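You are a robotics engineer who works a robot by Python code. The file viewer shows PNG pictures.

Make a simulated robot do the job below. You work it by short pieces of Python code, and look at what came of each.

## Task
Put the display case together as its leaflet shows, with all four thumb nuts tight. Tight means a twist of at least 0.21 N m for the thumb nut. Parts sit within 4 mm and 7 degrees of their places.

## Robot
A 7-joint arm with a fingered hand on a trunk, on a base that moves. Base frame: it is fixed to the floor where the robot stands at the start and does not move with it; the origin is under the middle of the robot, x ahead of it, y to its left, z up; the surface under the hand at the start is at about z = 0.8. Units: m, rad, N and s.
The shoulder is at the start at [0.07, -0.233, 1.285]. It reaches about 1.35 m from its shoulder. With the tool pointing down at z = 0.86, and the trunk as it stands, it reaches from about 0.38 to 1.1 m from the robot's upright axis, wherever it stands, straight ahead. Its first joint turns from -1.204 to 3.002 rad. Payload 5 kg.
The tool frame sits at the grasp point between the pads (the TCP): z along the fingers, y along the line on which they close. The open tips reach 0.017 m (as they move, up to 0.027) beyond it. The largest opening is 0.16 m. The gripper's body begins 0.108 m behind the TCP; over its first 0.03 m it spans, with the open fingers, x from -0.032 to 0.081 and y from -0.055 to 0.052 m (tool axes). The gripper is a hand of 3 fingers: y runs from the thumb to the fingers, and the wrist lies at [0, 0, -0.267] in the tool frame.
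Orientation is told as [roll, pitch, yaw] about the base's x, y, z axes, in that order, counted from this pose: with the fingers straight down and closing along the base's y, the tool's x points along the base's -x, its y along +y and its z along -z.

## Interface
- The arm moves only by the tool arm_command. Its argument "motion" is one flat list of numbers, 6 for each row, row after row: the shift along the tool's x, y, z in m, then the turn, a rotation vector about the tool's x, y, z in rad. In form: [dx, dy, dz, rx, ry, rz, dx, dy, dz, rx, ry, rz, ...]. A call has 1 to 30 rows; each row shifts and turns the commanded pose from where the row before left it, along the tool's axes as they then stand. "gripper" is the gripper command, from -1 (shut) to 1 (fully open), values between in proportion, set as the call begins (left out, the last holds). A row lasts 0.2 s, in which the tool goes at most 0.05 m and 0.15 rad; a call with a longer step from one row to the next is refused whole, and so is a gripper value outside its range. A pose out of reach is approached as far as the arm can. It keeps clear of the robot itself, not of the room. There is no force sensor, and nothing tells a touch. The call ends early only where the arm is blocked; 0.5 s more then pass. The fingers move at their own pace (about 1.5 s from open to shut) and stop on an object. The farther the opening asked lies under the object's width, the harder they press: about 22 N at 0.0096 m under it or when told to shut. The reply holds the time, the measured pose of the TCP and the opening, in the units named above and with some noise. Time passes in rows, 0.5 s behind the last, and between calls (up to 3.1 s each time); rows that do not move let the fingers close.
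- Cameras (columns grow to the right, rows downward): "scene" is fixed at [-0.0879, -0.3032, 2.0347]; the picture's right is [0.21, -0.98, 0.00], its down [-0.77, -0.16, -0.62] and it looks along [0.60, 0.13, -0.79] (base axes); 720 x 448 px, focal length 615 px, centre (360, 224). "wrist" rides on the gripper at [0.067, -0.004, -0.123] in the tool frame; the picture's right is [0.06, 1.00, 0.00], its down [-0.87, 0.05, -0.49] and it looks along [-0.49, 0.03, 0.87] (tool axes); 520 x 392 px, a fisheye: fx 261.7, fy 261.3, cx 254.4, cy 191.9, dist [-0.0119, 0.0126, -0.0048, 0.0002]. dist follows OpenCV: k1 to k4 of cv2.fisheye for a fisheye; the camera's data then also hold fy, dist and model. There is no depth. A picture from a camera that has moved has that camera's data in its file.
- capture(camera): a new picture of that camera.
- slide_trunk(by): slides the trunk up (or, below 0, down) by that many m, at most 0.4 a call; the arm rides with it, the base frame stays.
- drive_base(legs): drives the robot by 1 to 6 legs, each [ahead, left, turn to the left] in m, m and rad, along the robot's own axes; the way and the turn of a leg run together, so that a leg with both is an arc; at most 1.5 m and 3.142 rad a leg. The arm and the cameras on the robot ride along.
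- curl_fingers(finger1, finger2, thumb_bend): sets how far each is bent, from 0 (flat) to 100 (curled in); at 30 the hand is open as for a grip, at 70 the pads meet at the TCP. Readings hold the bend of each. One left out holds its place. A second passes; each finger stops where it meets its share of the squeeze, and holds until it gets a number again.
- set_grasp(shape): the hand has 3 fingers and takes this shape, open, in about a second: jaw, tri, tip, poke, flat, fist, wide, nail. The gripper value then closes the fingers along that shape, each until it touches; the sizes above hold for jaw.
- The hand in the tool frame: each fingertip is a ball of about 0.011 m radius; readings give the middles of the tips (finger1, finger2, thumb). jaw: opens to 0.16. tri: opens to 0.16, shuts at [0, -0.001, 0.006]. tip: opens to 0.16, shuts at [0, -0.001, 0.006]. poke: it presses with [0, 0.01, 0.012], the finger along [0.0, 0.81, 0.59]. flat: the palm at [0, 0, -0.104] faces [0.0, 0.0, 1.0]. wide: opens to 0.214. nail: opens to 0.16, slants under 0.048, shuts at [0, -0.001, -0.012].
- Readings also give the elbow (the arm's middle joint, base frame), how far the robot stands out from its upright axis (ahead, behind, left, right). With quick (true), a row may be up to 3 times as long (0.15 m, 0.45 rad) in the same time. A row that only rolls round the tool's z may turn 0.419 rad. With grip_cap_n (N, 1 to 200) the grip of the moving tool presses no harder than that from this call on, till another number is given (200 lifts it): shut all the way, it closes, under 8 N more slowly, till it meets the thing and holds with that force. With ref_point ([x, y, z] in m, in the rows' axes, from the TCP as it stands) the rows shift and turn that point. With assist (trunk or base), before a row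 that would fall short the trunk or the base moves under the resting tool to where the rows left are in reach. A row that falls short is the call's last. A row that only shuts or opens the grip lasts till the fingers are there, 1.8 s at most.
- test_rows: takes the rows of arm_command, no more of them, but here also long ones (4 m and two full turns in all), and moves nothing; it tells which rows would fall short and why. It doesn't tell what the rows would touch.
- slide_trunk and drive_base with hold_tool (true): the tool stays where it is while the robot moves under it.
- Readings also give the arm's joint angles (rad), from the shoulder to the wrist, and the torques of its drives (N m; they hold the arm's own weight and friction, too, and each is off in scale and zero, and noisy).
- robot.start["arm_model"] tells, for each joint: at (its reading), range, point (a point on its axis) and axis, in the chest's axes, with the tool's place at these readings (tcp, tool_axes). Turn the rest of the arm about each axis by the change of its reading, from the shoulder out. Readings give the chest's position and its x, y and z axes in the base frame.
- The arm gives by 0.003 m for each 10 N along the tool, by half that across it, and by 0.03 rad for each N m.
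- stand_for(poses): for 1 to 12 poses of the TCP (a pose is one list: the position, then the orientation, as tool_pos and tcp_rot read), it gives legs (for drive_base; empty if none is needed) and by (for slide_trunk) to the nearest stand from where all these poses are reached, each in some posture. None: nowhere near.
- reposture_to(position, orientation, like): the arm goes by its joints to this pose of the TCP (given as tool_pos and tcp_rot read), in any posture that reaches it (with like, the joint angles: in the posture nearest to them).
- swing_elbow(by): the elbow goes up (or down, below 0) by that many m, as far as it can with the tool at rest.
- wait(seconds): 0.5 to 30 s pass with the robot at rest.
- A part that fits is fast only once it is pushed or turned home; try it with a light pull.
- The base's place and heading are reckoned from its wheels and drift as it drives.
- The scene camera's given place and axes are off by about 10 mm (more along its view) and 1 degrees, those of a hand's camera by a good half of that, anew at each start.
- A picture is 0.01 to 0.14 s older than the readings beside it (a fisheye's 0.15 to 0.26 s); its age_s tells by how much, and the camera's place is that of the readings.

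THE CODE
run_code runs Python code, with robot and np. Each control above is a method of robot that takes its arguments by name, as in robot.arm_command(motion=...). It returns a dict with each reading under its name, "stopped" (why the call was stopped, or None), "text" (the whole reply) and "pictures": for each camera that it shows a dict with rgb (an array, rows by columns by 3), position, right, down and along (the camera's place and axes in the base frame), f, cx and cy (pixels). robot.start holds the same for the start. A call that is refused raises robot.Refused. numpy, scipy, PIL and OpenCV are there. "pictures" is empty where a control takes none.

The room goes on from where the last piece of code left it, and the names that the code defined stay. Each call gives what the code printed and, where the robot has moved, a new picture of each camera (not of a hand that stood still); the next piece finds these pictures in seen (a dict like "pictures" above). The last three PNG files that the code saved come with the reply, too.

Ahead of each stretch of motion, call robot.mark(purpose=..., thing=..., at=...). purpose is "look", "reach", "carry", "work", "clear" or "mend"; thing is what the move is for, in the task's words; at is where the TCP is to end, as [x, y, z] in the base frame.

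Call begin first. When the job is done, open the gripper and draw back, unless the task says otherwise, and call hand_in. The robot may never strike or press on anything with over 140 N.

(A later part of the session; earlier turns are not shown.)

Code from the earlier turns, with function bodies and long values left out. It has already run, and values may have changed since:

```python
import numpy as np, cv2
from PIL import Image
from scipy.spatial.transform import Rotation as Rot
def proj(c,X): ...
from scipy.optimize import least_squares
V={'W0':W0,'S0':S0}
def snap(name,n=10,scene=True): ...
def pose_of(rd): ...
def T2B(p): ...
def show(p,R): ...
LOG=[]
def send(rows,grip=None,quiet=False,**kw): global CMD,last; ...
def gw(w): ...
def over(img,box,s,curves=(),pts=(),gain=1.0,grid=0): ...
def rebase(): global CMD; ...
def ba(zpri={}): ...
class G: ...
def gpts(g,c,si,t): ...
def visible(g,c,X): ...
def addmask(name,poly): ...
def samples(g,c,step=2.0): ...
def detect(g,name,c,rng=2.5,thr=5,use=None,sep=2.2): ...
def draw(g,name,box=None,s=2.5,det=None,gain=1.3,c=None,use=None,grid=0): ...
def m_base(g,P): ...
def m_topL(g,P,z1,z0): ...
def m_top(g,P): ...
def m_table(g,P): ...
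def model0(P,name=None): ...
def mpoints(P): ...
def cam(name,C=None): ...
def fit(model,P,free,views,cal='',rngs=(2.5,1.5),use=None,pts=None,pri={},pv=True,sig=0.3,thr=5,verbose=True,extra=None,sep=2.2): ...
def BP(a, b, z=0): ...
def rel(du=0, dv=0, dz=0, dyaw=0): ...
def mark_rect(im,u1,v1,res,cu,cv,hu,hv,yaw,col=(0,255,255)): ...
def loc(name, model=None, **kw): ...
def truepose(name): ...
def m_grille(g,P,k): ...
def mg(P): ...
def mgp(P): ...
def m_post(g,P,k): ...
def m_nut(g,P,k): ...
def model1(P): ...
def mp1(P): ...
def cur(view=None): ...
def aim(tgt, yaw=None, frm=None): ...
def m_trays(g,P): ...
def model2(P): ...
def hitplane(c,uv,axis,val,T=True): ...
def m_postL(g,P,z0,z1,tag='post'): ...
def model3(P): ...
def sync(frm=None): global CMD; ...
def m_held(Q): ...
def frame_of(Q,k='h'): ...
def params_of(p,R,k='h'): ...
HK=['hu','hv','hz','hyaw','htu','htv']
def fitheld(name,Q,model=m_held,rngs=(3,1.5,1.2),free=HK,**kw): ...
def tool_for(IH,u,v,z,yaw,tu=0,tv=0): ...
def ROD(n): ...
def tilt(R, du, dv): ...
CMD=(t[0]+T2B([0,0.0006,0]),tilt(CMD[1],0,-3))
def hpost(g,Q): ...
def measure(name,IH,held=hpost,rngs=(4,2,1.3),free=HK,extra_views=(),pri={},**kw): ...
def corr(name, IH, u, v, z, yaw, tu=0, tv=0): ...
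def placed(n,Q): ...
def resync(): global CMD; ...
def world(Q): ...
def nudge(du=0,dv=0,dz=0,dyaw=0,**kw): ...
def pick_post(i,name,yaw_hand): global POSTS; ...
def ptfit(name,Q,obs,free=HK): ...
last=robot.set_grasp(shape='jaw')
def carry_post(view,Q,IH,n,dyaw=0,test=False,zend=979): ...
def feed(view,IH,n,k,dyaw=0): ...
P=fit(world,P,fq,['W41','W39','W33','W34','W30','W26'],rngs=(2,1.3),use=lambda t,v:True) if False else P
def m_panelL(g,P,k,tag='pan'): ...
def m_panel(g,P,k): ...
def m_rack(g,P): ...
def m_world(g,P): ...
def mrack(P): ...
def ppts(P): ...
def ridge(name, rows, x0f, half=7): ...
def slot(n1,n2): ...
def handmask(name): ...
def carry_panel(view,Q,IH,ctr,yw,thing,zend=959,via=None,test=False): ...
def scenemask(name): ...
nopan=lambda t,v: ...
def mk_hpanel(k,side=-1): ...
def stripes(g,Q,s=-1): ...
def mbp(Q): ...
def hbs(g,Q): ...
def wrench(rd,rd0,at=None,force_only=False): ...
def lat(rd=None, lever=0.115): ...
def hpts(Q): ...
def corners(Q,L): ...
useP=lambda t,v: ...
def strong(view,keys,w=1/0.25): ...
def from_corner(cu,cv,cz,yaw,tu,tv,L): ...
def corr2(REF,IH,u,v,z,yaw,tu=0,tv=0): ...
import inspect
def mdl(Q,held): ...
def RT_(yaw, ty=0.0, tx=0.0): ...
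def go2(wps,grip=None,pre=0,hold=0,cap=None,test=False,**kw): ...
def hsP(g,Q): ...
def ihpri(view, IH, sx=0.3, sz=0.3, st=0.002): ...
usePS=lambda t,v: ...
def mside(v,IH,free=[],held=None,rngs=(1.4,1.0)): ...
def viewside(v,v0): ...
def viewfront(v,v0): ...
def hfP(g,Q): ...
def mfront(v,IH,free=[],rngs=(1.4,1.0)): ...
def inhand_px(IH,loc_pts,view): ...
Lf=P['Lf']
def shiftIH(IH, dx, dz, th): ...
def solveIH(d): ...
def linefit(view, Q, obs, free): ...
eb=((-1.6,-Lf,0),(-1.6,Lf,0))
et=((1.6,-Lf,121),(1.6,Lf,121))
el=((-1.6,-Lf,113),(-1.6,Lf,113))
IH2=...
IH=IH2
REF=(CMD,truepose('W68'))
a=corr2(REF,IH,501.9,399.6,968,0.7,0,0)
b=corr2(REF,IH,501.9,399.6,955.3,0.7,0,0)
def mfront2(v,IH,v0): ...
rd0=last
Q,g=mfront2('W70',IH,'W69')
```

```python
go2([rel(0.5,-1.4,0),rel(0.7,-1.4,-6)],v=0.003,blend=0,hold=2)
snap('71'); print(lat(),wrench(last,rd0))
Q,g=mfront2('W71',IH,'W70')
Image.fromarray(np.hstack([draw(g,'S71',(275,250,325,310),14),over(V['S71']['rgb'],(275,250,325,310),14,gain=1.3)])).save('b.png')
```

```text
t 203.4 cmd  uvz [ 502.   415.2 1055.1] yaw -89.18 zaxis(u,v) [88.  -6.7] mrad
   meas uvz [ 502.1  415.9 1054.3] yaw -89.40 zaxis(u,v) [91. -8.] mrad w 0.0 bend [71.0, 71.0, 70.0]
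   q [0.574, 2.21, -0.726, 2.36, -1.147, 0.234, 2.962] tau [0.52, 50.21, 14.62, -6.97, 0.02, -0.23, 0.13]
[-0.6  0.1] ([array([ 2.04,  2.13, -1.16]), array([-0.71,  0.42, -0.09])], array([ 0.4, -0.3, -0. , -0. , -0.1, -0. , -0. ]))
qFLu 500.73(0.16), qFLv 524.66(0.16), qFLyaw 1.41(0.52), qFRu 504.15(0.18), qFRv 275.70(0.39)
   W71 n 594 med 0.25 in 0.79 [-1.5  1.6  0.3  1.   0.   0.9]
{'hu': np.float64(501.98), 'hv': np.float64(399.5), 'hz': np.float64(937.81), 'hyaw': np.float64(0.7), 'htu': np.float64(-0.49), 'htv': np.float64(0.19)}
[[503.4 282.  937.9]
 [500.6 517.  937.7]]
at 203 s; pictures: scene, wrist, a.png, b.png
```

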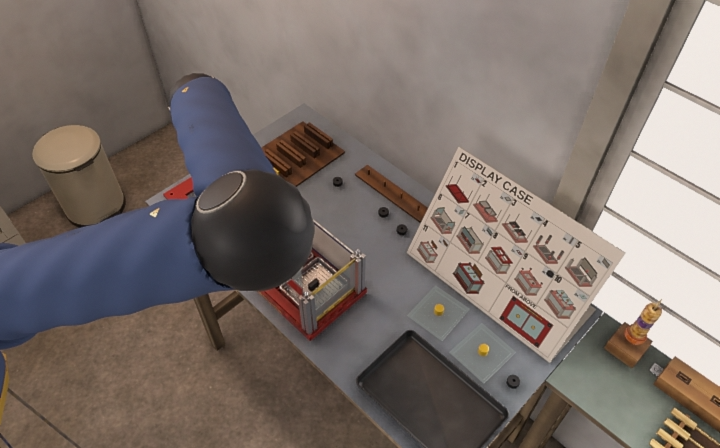

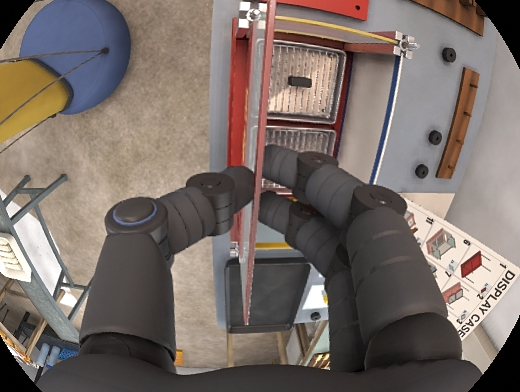

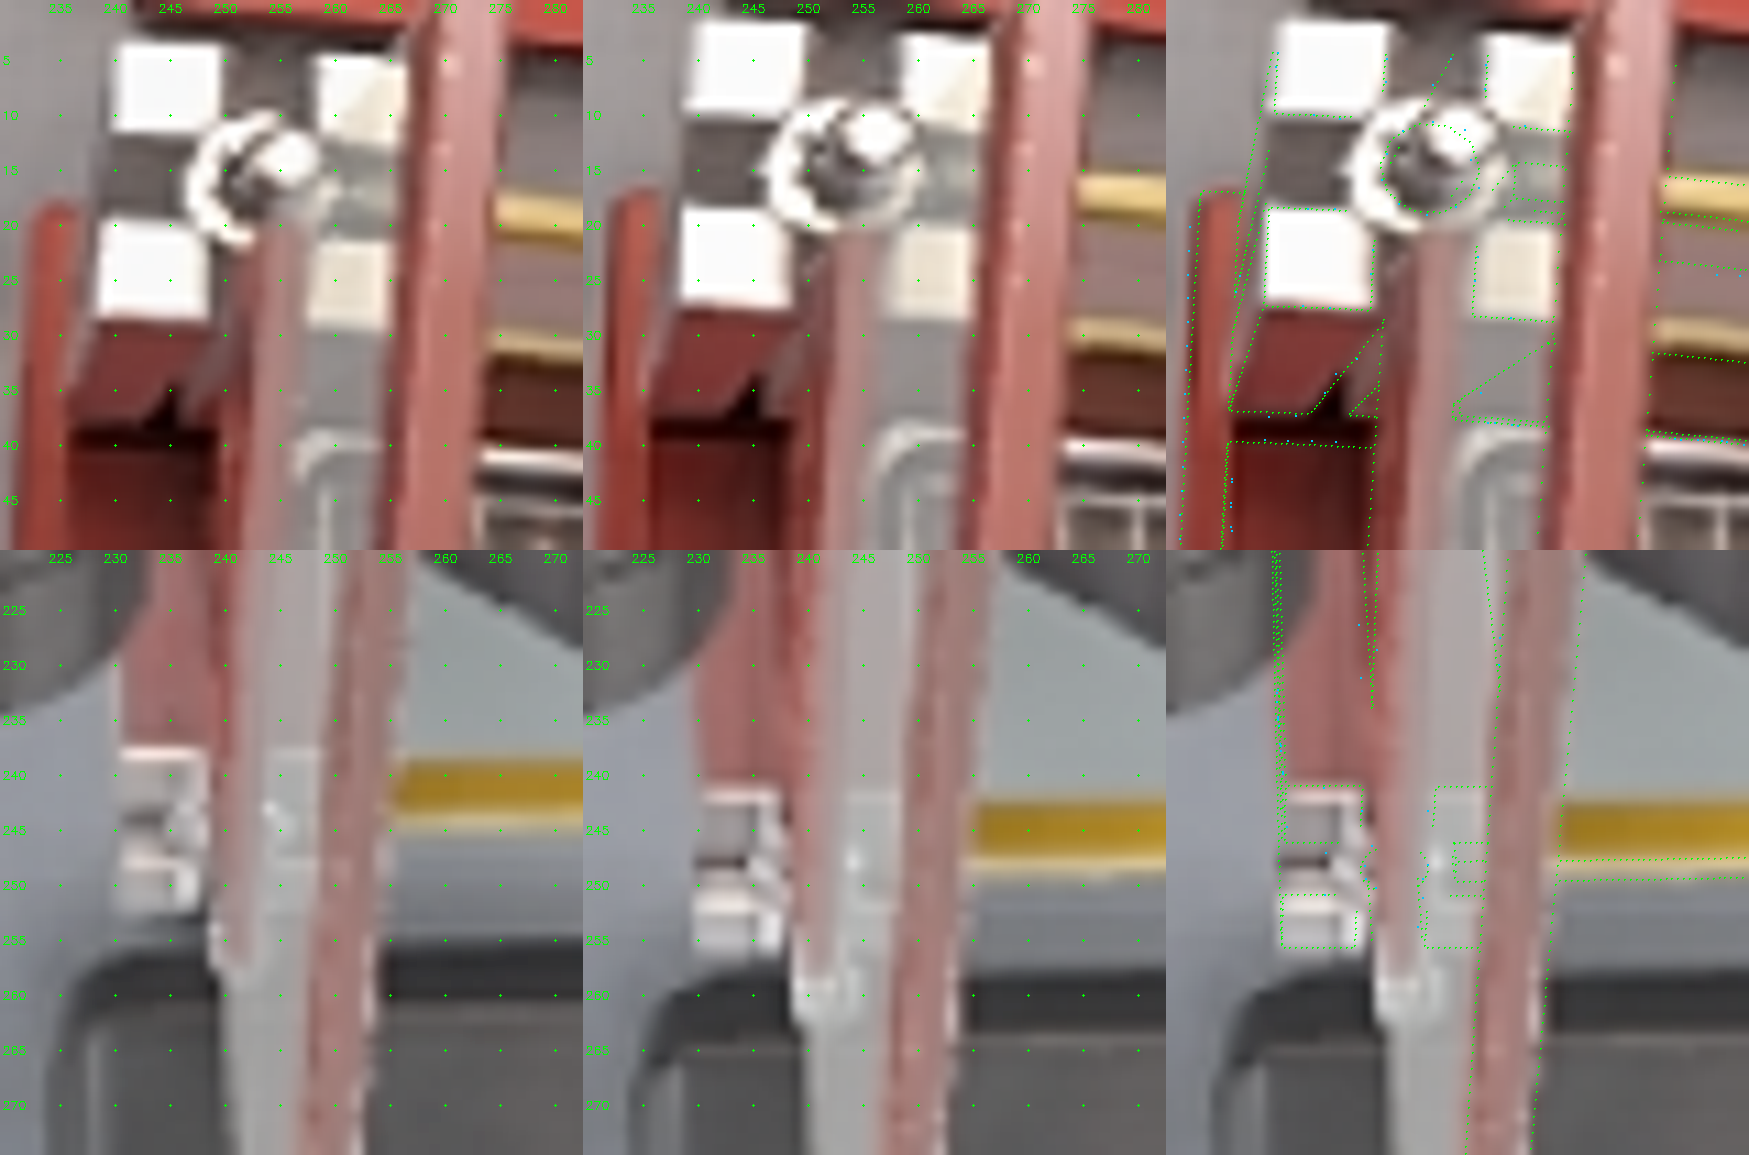

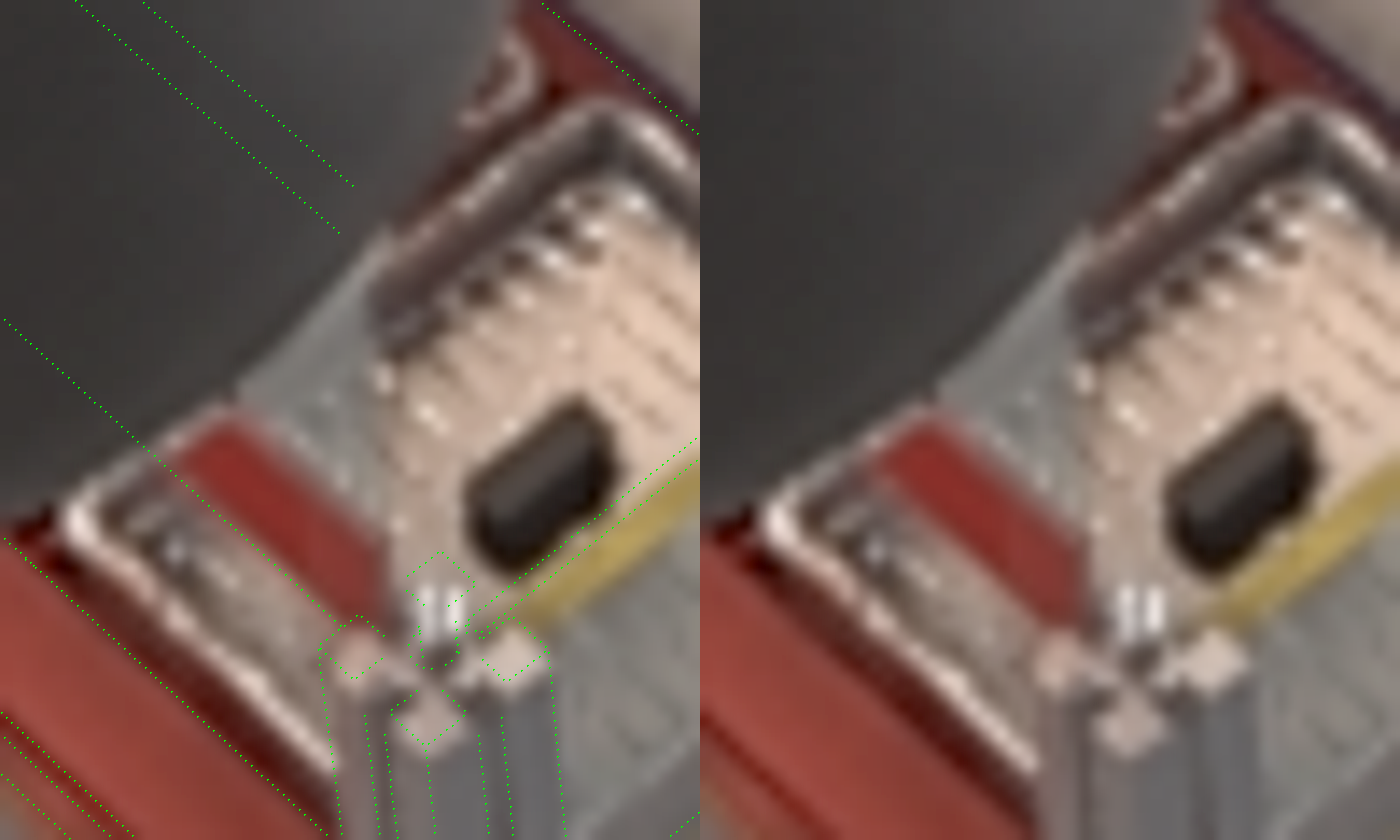

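```python
go2([rel(0,0,-110)],v=0.018,test=True)
rd0=last
go2([rel(0,0,-55)],v=0.016)
print(lat(),wrench(last,rd0))
if abs(lat()[1])<2.5:
    go2([rel(0,0,-46),rel(0,0,-54.5)],v=[0.016,0.005],blend=0.003,hold=2)
    print(lat(),wrench(last,rd0))
snap('72')
Q,g=mfront2('W72',IH,'W71')
Image.fromarray(np.hstack([draw(g,'W72',(215,270,285,350),9),over(V['W72']['rgb'],(215,270,285,350),9,gain=1.3,grid=10)])).save('b.png')
```

```text
7 every row is in reach
fingertips at the last pose, as now bent (base frame): [[0.664, 0.077, 0.939], [0.648, 0.052, 0.939], [0.64, 0.075, 0.939]]
t 204.7 cmd  uvz [ 502.   415.2 1000.1] yaw -89.18 zaxis(u,v) [88.  -6.7] mrad
   meas uvz [502.5 416.2 999.3] yaw -89.40 zaxis(u,v) [91. -8.] mrad w 0.0 bend [71.0, 71.0, 70.0]
   q [0.56, 2.147, -0.813, 2.363, -1.105, 0.122, 2.965] tau [3.13, 50.5, 14.56, -4.87, 0.19, -0.24, 0.01]
[-0.7 -0.3] ([array([ 6.33,  3.95, -2.35]), array([-1.68,  1.73, -0.3 ])], array([-1.3,  0.8,  0.3,  0. ,  0.2,  0. ,  0. ]))
t 206.4 cmd  uvz [502.  415.2 945.6] yaw -89.18 zaxis(u,v) [88.  -6.7] mrad
   meas uvz [502.6 417.1 942.7] yaw -89.34 zaxis(u,v) [90.  -7.9] mrad w 0.0 bend [71.0, 71.0, 70.0]
   q [0.539, 2.082, -0.904, 2.354, -1.052, 0.012, 2.958] tau [2.25, 51.23, 13.87, -3.19, -0.11, -0.07, 0.11]
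[-0.1  0.3] ([array([ 9.77,  4.57, -3.27]), array([-1.7 ,  2.43, -0.2 ])], array([-1. ,  0.5,  0.3,  0. ,  0.1,  0. ,  0. ]))
qFLu 500.34(0.16), qFLv 524.51(0.13), qFLyaw 0.31(0.48), qFRu 503.52(0.13), qFRv 275.35(0.36)
   W72 n 1039 med 0.25 in 0.77 [-1.5  0.5  1.8  0.5 -1.4 -1.1]
{'hu': np.float64(501.36), 'hv': np.float64(399.27), 'hz': np.float64(826.74), 'hyaw': np.float64(0.71), 'htu': np.float64(-1.19), 'htv': np.float64(0.75)}
[[502.8 281.8 826.9]
 [499.9 516.8 826.6]]
at 206 s; pictures: scene, wrist, a.png, b.png
```

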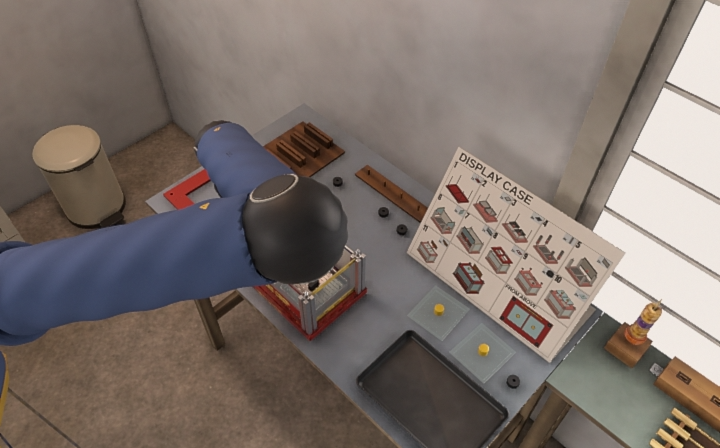

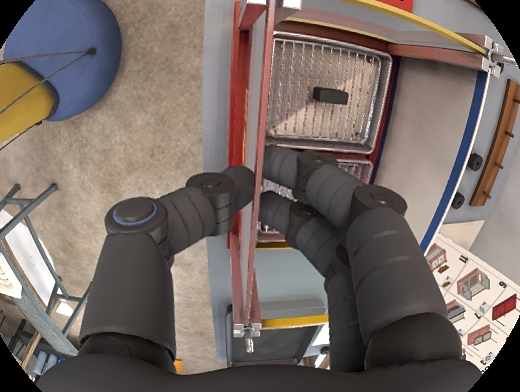

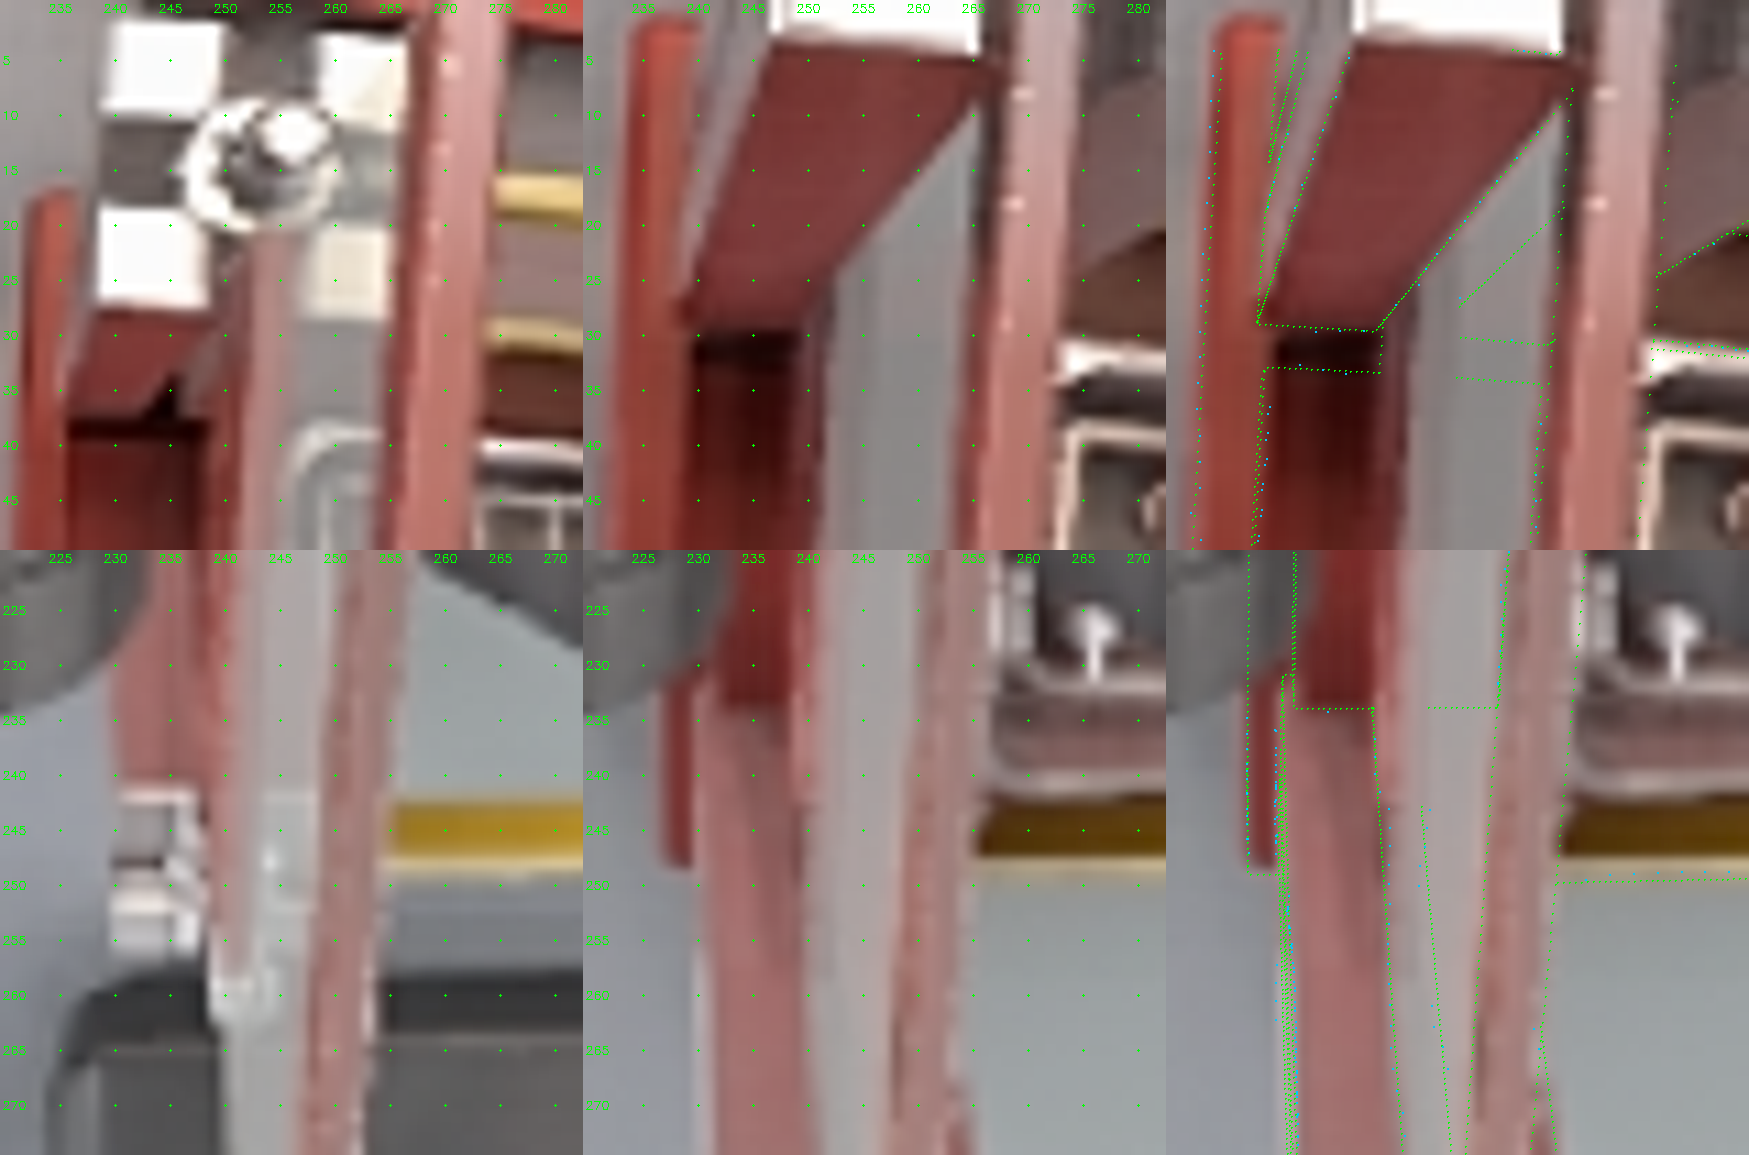

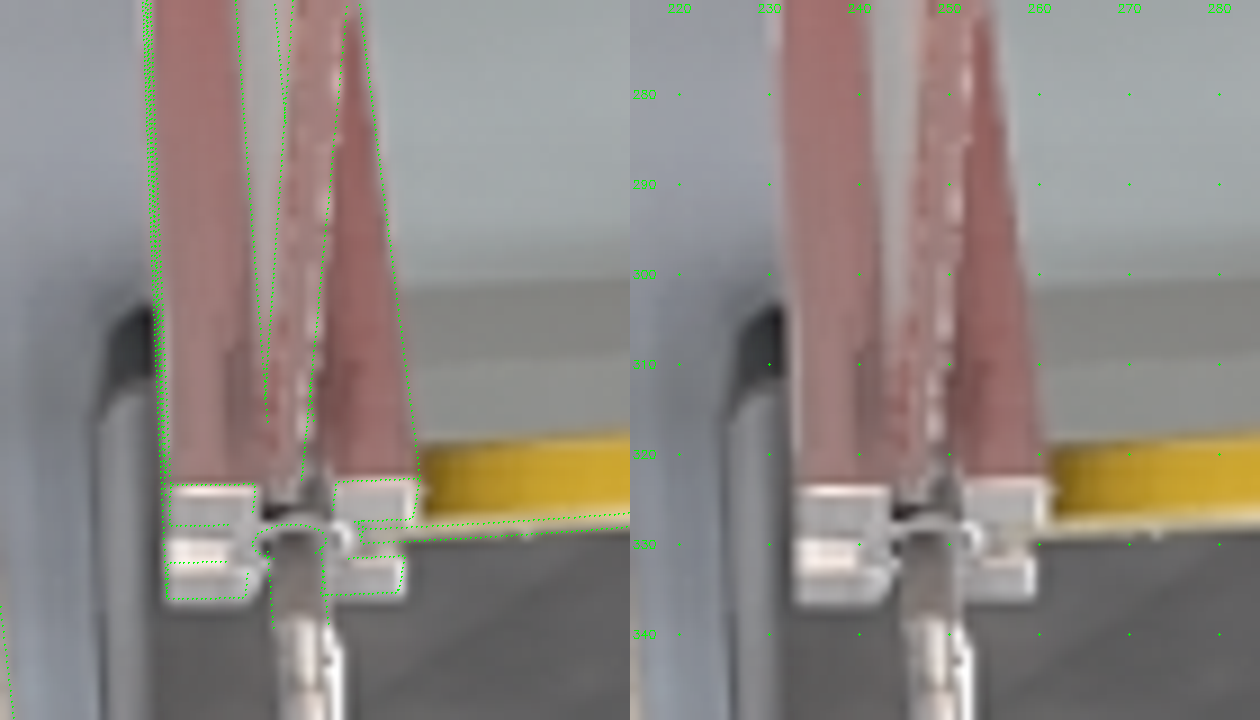

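```python
rows=[]
for e in LOG:
    rd=e['rd']; p,R=pose_of(rd); ft=rd['fingertips']
    ft=np.array(list(ft.values())) if isinstance(ft,dict) else np.array(ft)
    loc_=(ft-p)@R if np.abs(ft).max()>0.3 else ft
    rows.append((rd['gripper_width'],rd['shape'],*(loc_*1e3).ravel()))
import collections
bins=collections.defaultdict(list)
for r in rows: bins[(r[1],round(r[0]*200)/200)].append([r[0]]+list(r[2:]))
for k in sorted(bins): print(k,len(bins[k]),np.median(bins[k],0).round(3))
print(last['text'])
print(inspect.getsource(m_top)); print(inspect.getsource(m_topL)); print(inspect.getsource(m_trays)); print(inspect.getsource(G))
```

```text
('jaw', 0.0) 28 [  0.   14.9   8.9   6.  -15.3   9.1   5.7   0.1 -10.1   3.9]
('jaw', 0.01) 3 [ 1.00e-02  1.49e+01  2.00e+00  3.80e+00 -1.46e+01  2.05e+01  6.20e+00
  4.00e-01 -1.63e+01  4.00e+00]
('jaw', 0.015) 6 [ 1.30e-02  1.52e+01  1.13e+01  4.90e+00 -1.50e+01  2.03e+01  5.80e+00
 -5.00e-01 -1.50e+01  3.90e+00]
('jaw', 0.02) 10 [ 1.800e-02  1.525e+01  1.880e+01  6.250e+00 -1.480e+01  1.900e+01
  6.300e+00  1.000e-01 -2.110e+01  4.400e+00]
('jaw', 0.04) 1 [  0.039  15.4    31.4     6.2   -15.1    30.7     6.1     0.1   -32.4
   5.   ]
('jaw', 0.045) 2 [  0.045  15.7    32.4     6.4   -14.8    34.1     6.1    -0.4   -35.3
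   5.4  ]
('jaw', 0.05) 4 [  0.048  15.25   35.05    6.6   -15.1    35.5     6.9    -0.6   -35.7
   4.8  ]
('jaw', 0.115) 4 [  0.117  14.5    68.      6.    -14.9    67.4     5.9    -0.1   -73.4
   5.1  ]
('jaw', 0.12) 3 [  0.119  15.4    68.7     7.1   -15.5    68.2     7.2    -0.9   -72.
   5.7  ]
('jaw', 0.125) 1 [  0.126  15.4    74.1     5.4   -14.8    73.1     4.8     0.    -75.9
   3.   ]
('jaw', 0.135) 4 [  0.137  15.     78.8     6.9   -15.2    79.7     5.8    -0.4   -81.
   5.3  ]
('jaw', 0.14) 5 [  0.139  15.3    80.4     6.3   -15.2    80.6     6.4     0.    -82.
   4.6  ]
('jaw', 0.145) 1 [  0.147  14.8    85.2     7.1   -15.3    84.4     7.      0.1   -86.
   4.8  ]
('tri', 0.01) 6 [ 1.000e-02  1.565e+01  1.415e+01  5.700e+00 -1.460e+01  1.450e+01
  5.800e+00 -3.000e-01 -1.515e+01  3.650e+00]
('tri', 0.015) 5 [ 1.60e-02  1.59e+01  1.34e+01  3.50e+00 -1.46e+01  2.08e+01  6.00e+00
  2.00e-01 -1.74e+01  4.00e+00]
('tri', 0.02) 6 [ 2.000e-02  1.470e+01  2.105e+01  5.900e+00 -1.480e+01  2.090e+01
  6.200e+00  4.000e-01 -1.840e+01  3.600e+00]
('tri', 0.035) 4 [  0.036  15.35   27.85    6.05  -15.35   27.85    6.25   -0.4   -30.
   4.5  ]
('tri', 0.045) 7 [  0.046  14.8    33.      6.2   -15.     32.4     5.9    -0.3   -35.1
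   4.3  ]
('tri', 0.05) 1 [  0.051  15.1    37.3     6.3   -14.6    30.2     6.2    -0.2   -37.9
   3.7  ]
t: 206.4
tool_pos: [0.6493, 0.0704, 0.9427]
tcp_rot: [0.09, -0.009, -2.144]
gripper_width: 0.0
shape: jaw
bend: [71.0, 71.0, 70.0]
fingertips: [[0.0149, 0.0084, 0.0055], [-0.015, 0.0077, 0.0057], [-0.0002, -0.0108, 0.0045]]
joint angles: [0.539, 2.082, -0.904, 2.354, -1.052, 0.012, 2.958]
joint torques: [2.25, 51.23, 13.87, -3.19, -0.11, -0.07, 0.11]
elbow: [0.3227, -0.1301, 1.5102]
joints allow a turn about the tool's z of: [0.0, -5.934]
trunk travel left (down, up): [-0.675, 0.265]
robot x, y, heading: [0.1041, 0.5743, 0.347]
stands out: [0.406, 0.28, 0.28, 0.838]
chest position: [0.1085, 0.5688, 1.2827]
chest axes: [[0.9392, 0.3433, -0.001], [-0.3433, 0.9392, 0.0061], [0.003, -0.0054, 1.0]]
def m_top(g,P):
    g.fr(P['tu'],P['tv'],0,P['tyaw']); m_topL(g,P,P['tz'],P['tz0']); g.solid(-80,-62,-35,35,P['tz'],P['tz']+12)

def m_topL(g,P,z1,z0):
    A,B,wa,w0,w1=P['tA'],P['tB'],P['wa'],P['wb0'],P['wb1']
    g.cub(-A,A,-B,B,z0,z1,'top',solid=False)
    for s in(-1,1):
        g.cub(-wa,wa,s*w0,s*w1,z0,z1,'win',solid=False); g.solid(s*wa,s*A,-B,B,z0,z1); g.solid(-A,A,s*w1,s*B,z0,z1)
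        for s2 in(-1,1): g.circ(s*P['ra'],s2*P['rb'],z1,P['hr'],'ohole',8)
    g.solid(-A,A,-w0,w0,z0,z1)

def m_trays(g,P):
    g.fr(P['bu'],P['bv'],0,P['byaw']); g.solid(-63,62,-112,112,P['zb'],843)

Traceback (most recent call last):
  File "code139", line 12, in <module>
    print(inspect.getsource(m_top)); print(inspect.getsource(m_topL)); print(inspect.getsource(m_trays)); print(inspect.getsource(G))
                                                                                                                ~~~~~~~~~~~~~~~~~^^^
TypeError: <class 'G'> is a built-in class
at 206 s; pictures: none, as the robot has not moved
```

```python
P.update(fpu=502.0,fpv=399.6,fpz=828.9,fpyaw=0.72,fptu=0,fptv=0,qFLu=500.4,qFLv=524.5,qFRu=503.5,qFRv=275.1); INCASE=['bp','s1','s2','fp']
Rp=RT_(-0.2,0.04)
w0=rel(0,0,60)
wps=[w0,((0.575,0.690,1.003),RT_(-10,0.04)),((0.585,0.7135,0.93),Rp),((0.585,0.7135,0.852),Rp)]
go2(wps,test=True,v=[0.025,0.045,0.04,0.025],blend=[0.02,0.05,0.03])
robot.mark(purpose='clear',thing='front pane',at=list(T2B(w0[0])))
send([np.zeros(6)],gw(0.04),quiet=True)
robot.mark(purpose='reach',thing='top frame',at=list(T2B((0.5854,0.7117,0.8175))))
go2(wps,hold=2,v=[0.025,0.045,0.04,0.025],blend=[0.02,0.05,0.03])
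snap('73'); scenemask('S73')
Q=fit(world,P,['tu','tv','tyaw'],['W73'],rngs=(3,1.5),use=usePS)
print(show(*truepose('W73')))
Image.fromarray(draw(world(Q),'W73',None,2.8,det=fit.D['W73'])).save('a.png')
```

```text
19 every row is in reach
fingertips at the last pose, as now bent (base frame): [[0.875, 0.287, 0.846], [0.9, 0.27, 0.846], [0.877, 0.262, 0.847]]
t 212.4 cmd  uvz [585.  713.5 852. ] yaw -0.20 zaxis(u,v) [ 0.1 40. ] mrad
   meas uvz [587.4 714.  849.5] yaw -0.25 zaxis(u,v) [ 2.2 42. ] mrad w 0.0407 bend [60.0, 60.0, 60.0]
   q [-0.77, 2.129, 0.243, 1.96, -0.836, 0.141, 1.677] tau [28.4, 38.28, 14.38, -4.56, 0.39, -0.09, 0.02]
tu 584.95(0.12), tv 711.58(0.09), tyaw -0.02(0.05)
   W73 n 1747 med 0.16 in 0.82 [-0.5  0.8  1.6 -0.2  0.8 -2.8]
uvz [588.3 712.3 849.6] yaw -0.23 zaxis(u,v) [-0.2 37.1] mrad
at 212 s; pictures: scene, wrist, a.png
```

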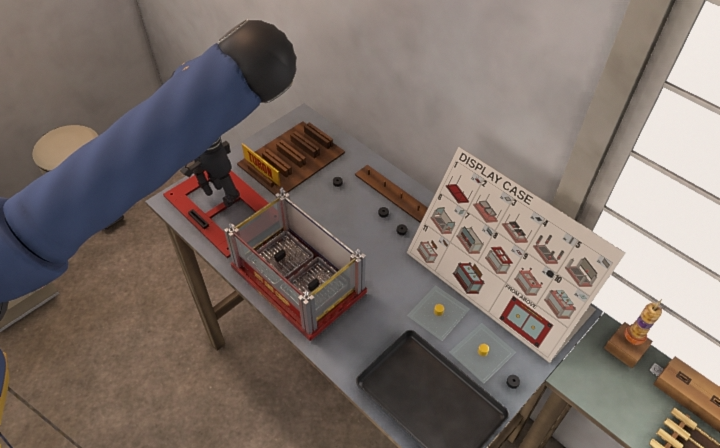

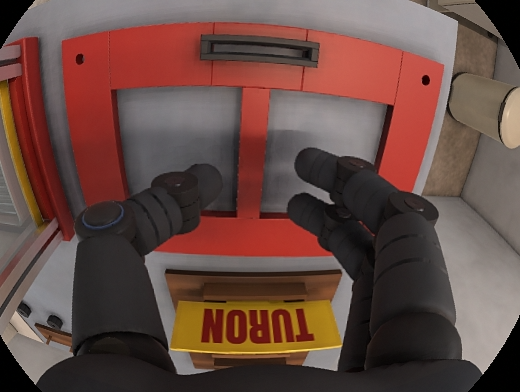

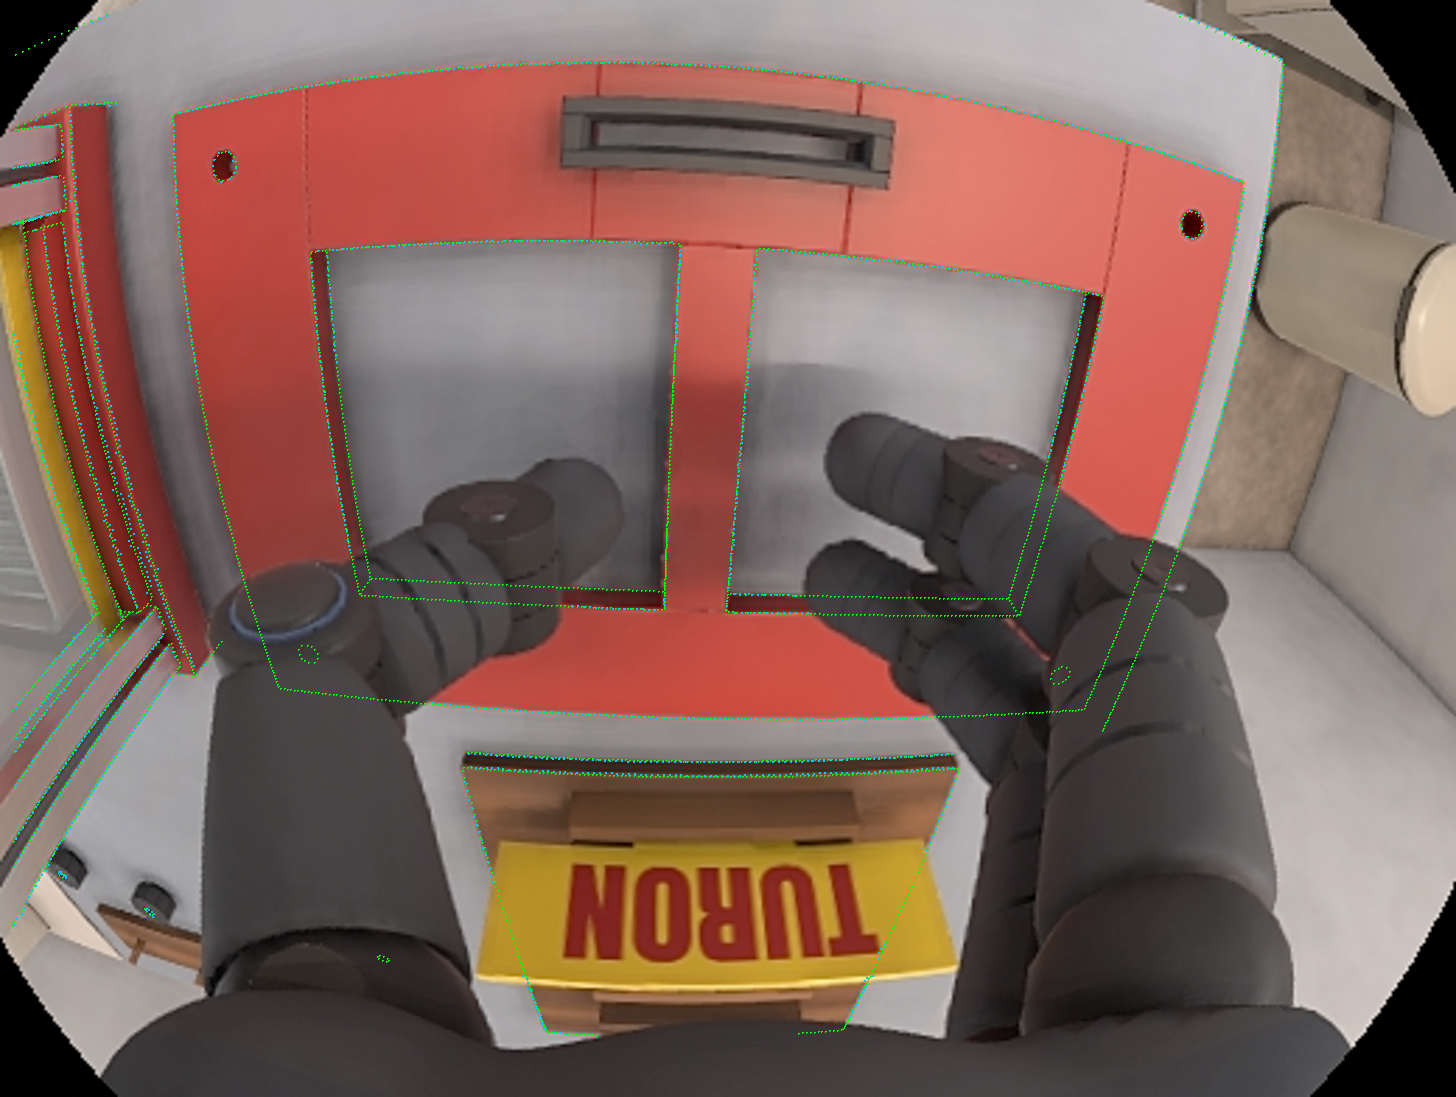

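```python
P.update({k:Q[k] for k in('tu','tv','tyaw')})
rd0=last
t=aim((0.5838,0.7104,0.8175),RT_(-0.05,0.038),truepose('W73'))
go2([(t[0]+np.array([0,0,0.008]),t[1]),t],v=[0.014,0.004],blend=0.003,hold=2)
snap('74',scene=False); print(wrench(last,rd0))
loc('W74',world,use=usePS); print(show(*truepose('W74')))
Image.fromarray(draw(world(P),'W74',(130,60,400,280),5,det=fit.D['W74'])).save('a.png')
```

```text
t 214.0 cmd  uvz [580.5 711.6 819.9] yaw -0.02 zaxis(u,v) [ 0.4 40.9] mrad
   meas uvz [583.4 713.1 818.8] yaw -0.36 zaxis(u,v) [ 3.2 37. ] mrad w 0.0407 bend [60.0, 60.0, 60.0]
   q [-0.836, 2.133, 0.253, 1.951, -0.798, 0.106, 1.681] tau [28.2, 35.93, 13.93, -3.87, 0.5, 0.17, 0.18]
([array([ 1.41,  4.46, -1.2 ]), array([-1.69,  0.05,  0.15])], array([ 0.2,  0.4, -0.4,  0. ,  0.1,  0. ,  0. ]))

   W74 n 1598 med 0.17 in 0.84 [-1.9 -0.7  0.5  0.5  1.1 -0.7]
uvz [583.8 710.2 818.7] yaw -0.29 zaxis(u,v) [ 0.7 36.7] mrad
at 214 s; pictures: scene, wrist, a.png
```

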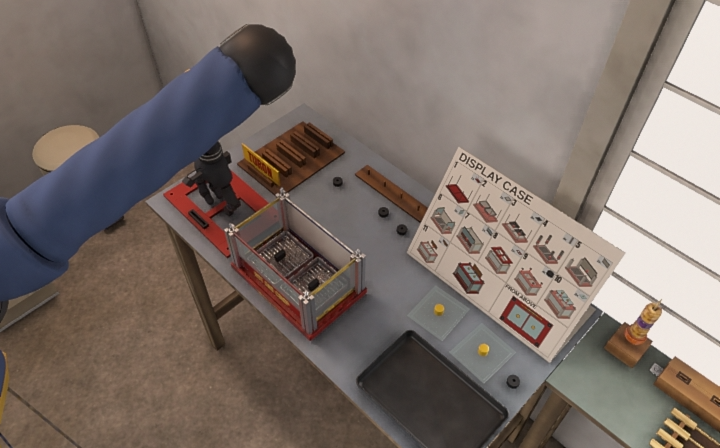

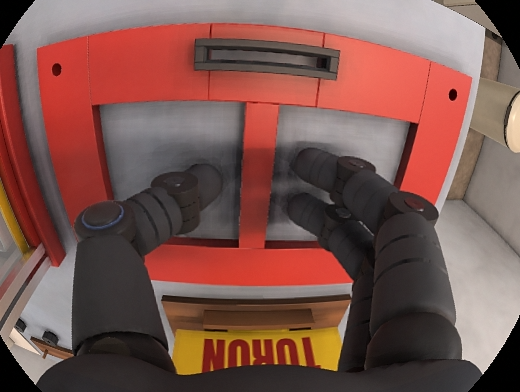

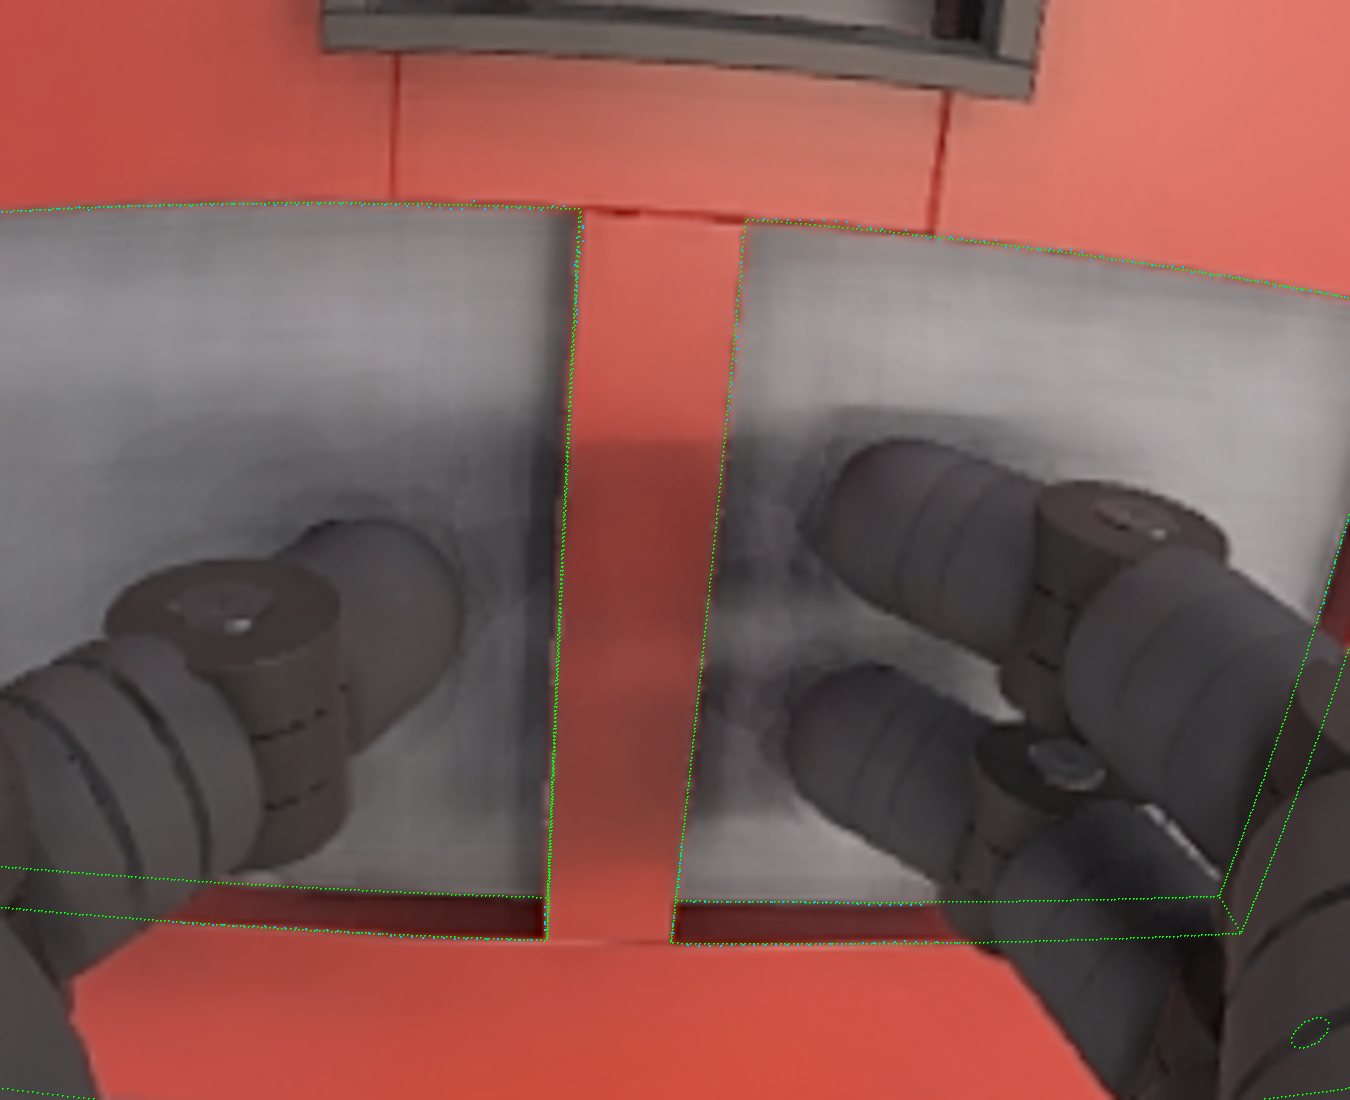

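```python
rd0=last
go2([rel(0,0.5,-1.9)],v=0.003)
print(wrench(last,rd0))
send([np.zeros(6)],-1,grip_cap_n=22); print(wrench(last,rd0), last['fingertips'])
snap('75',scene=False)
TOP=False
def htop(g,Q): m_topL(g,Q,9.5,0); g.solid(-80,-62,-36,36,9.5,22)
Qs=dict(P); Qs.update(hu=P['tu'],hv=P['tv'],hz=800.2,hyaw=P['tyaw'],htu=0,htv=0); p,R=frame_of(Qs); tp,tR=truepose('W75'); IH=(tR.T@(p-tp),tR.T@R)
Q,IH=measure('W75',IH,held=htop,rngs=(2.5,1.5),use=usePS)
Image.fromarray(draw(measure.g,'W75',None,2.8,det=fit.D['W75'])).save('a.png')
```

```text
t 214.5 cmd  uvz [580.5 712.1 818. ] yaw -0.02 zaxis(u,v) [ 0.4 40.9] mrad
   meas uvz [583.4 713.3 819.1] yaw -0.25 zaxis(u,v) [ 1.1 33. ] mrad w 0.0394 bend [60.0, 60.0, 60.0]
   q [-0.84, 2.138, 0.255, 1.948, -0.799, 0.108, 1.682] tau [24.77, 32.69, 12.31, -3.39, 1.31, 0.05, 0.15]
([array([0.03, 2.01, 6.84]), array([-1.63,  0.04, -0.04])], array([ 0.2,  0.5, -0.5,  0. ,  0.1,  0. ,  0. ]))
t 216.8 cmd  uvz [580.5 712.1 818. ] yaw -0.02 zaxis(u,v) [ 0.4 40.9] mrad
   meas uvz [582.7 713.1 818.5] yaw -0.42 zaxis(u,v) [ 2.3 38. ] mrad w 0.0146 bend [68.0, 68.0, 66.0]
   q [-0.838, 2.133, 0.253, 1.95, -0.796, 0.106, 1.681] tau [26.04, 34.05, 12.33, -3.15, 0.79, 0.03, 0.09]
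([array([0.88, 2.55, 3.88]), array([-1.26,  0.33, -0.09])], array([ 0. ,  0.1, -0.1,  0. ,  0. ,  0. ,  0. ])) [[0.0145, 0.0157, 0.0067], [-0.0155, 0.0162, 0.0057], [-0.0003, -0.0177, 0.0039]]
hu 585.07(0.10), hv 711.61(0.16), hz 799.84(0.12), hyaw -0.24(0.04), htu 2.58(0.97), htv -2.49(1.19)
   W75 n 1587 med 0.14 in 0.89 [-0.7 -1.   1.8 -0.6 -1.  -1. ]
tool uvz [583.9 711.  817.5] yaw -0.41 zaxis(u,v) [ 3.3 36.1] mrad | in hand [-1.09  0.03 17.66]
at 217 s; pictures: scene, wrist, a.png
```

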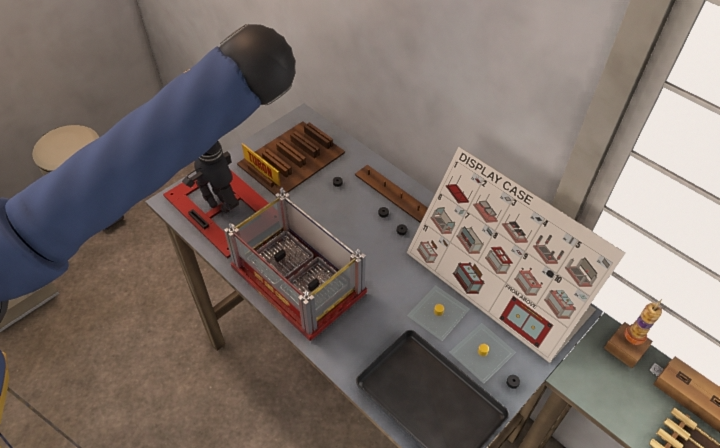

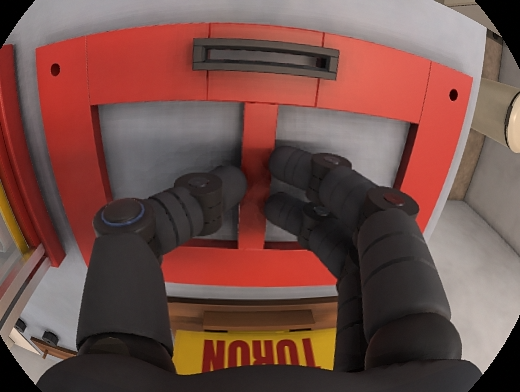

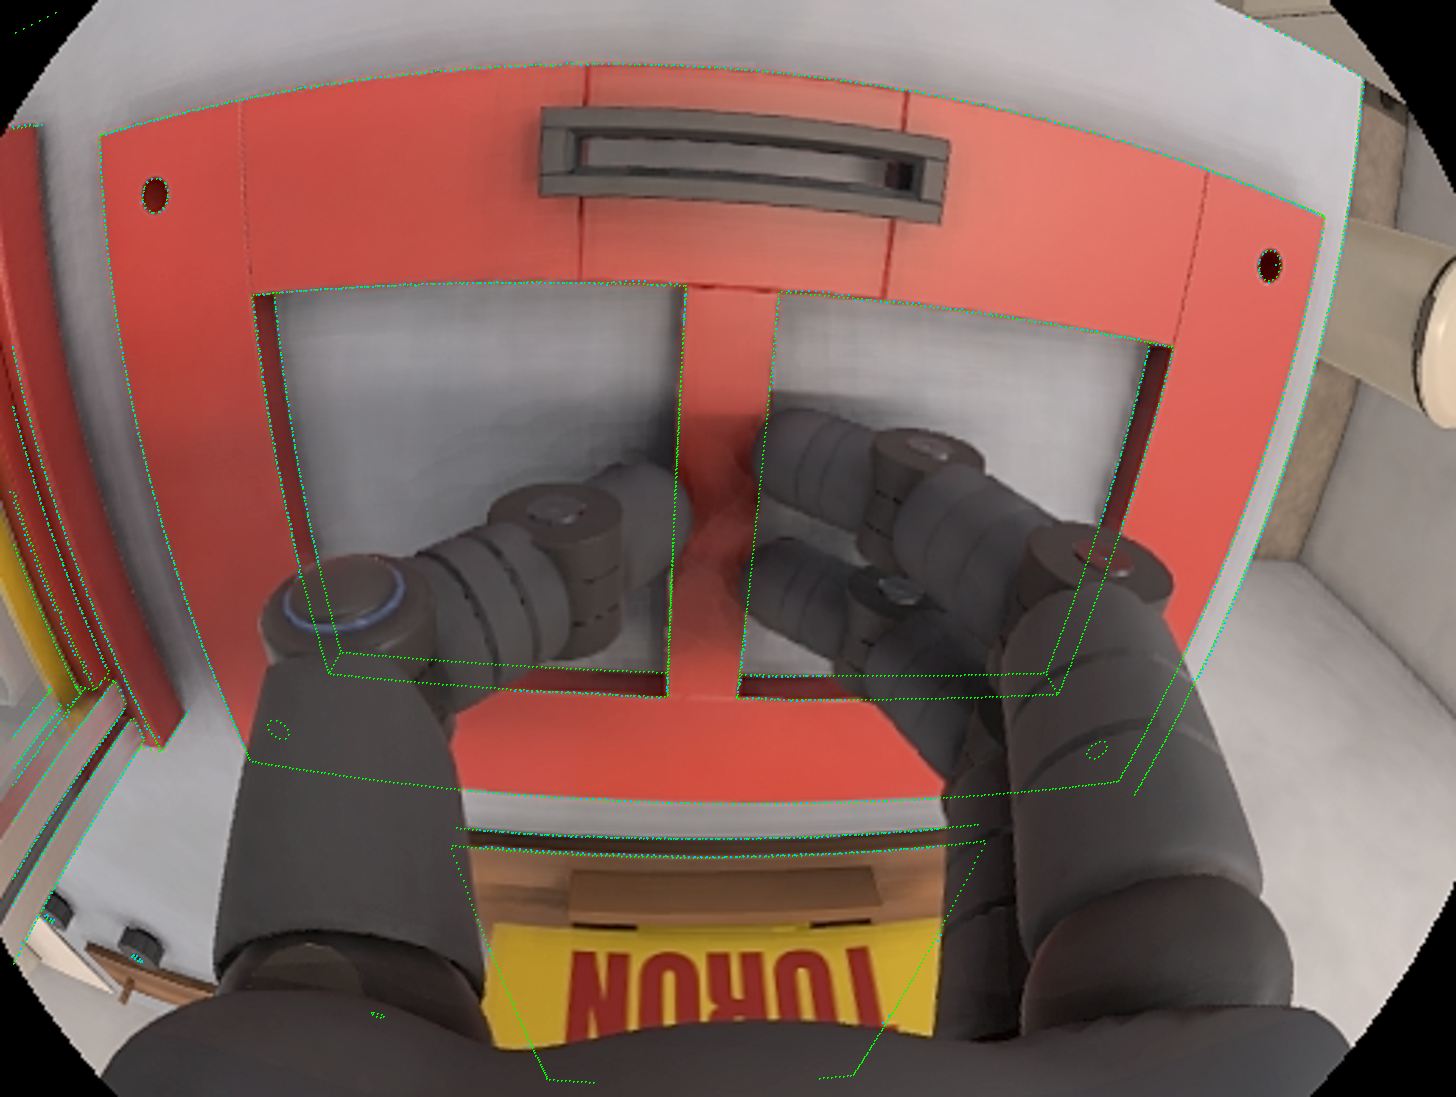

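```python
robot.mark(purpose='carry',thing='top frame',at=list(T2B((0.578,0.400,0.968))))
IH75=IH; rd0=last
go2([rel(0,0,24)],v=0.008,hold=2)
snap('76',scene=False); print(wrench(last,rd0), last['fingertips'])
Q,IH=measure('W76',IH,held=htop,rngs=(4,2.5,1.5),use=usePS)
print(Rot.from_matrix(IH[1]@IH75[1].T).as_rotvec()*1e3)
Image.fromarray(draw(measure.g,'W76',None,2.8,det=fit.D['W76'])).save('a.png')
```

```text
t 218.5 cmd  uvz [580.5 712.1 842. ] yaw -0.02 zaxis(u,v) [ 0.4 40.9] mrad
   meas uvz [582.6 712.2 841.6] yaw -0.30 zaxis(u,v) [ 2.2 41. ] mrad w 0.0002 bend [72.0, 72.0, 70.0]
   q [-0.785, 2.128, 0.246, 1.967, -0.827, 0.126, 1.682] tau [27.75, 37.84, 14.37, -4.44, 0.1, -0.06, 0.08]
([array([-2.07, -7.16, -2.53]), array([ 3.28, -0.32, -0.  ])], array([-0.1, -0.2,  0.2, -0. , -0. , -0. , -0. ])) [[0.0148, 0.0059, 0.0049], [-0.0151, 0.0064, 0.0044], [0.0002, -0.0059, 0.003]]
hu 585.07(0.11), hv 711.08(0.11), hz 821.48(0.15), hyaw -0.36(0.06), htu 13.35(1.24), htv 1.43(1.74)
   W76 n 1163 med 0.26 in 0.68 [-1.9 -0.2  1.  -0.5  3.4  0.6]
tool uvz [583.1 711.1 840.5] yaw -0.36 zaxis(u,v) [ 3.1 40.7] mrad | in hand [-1.9  -0.73 18.97]
[-6.09132545  3.67484988  3.14029604]
at 219 s; pictures: scene, wrist, a.png
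```

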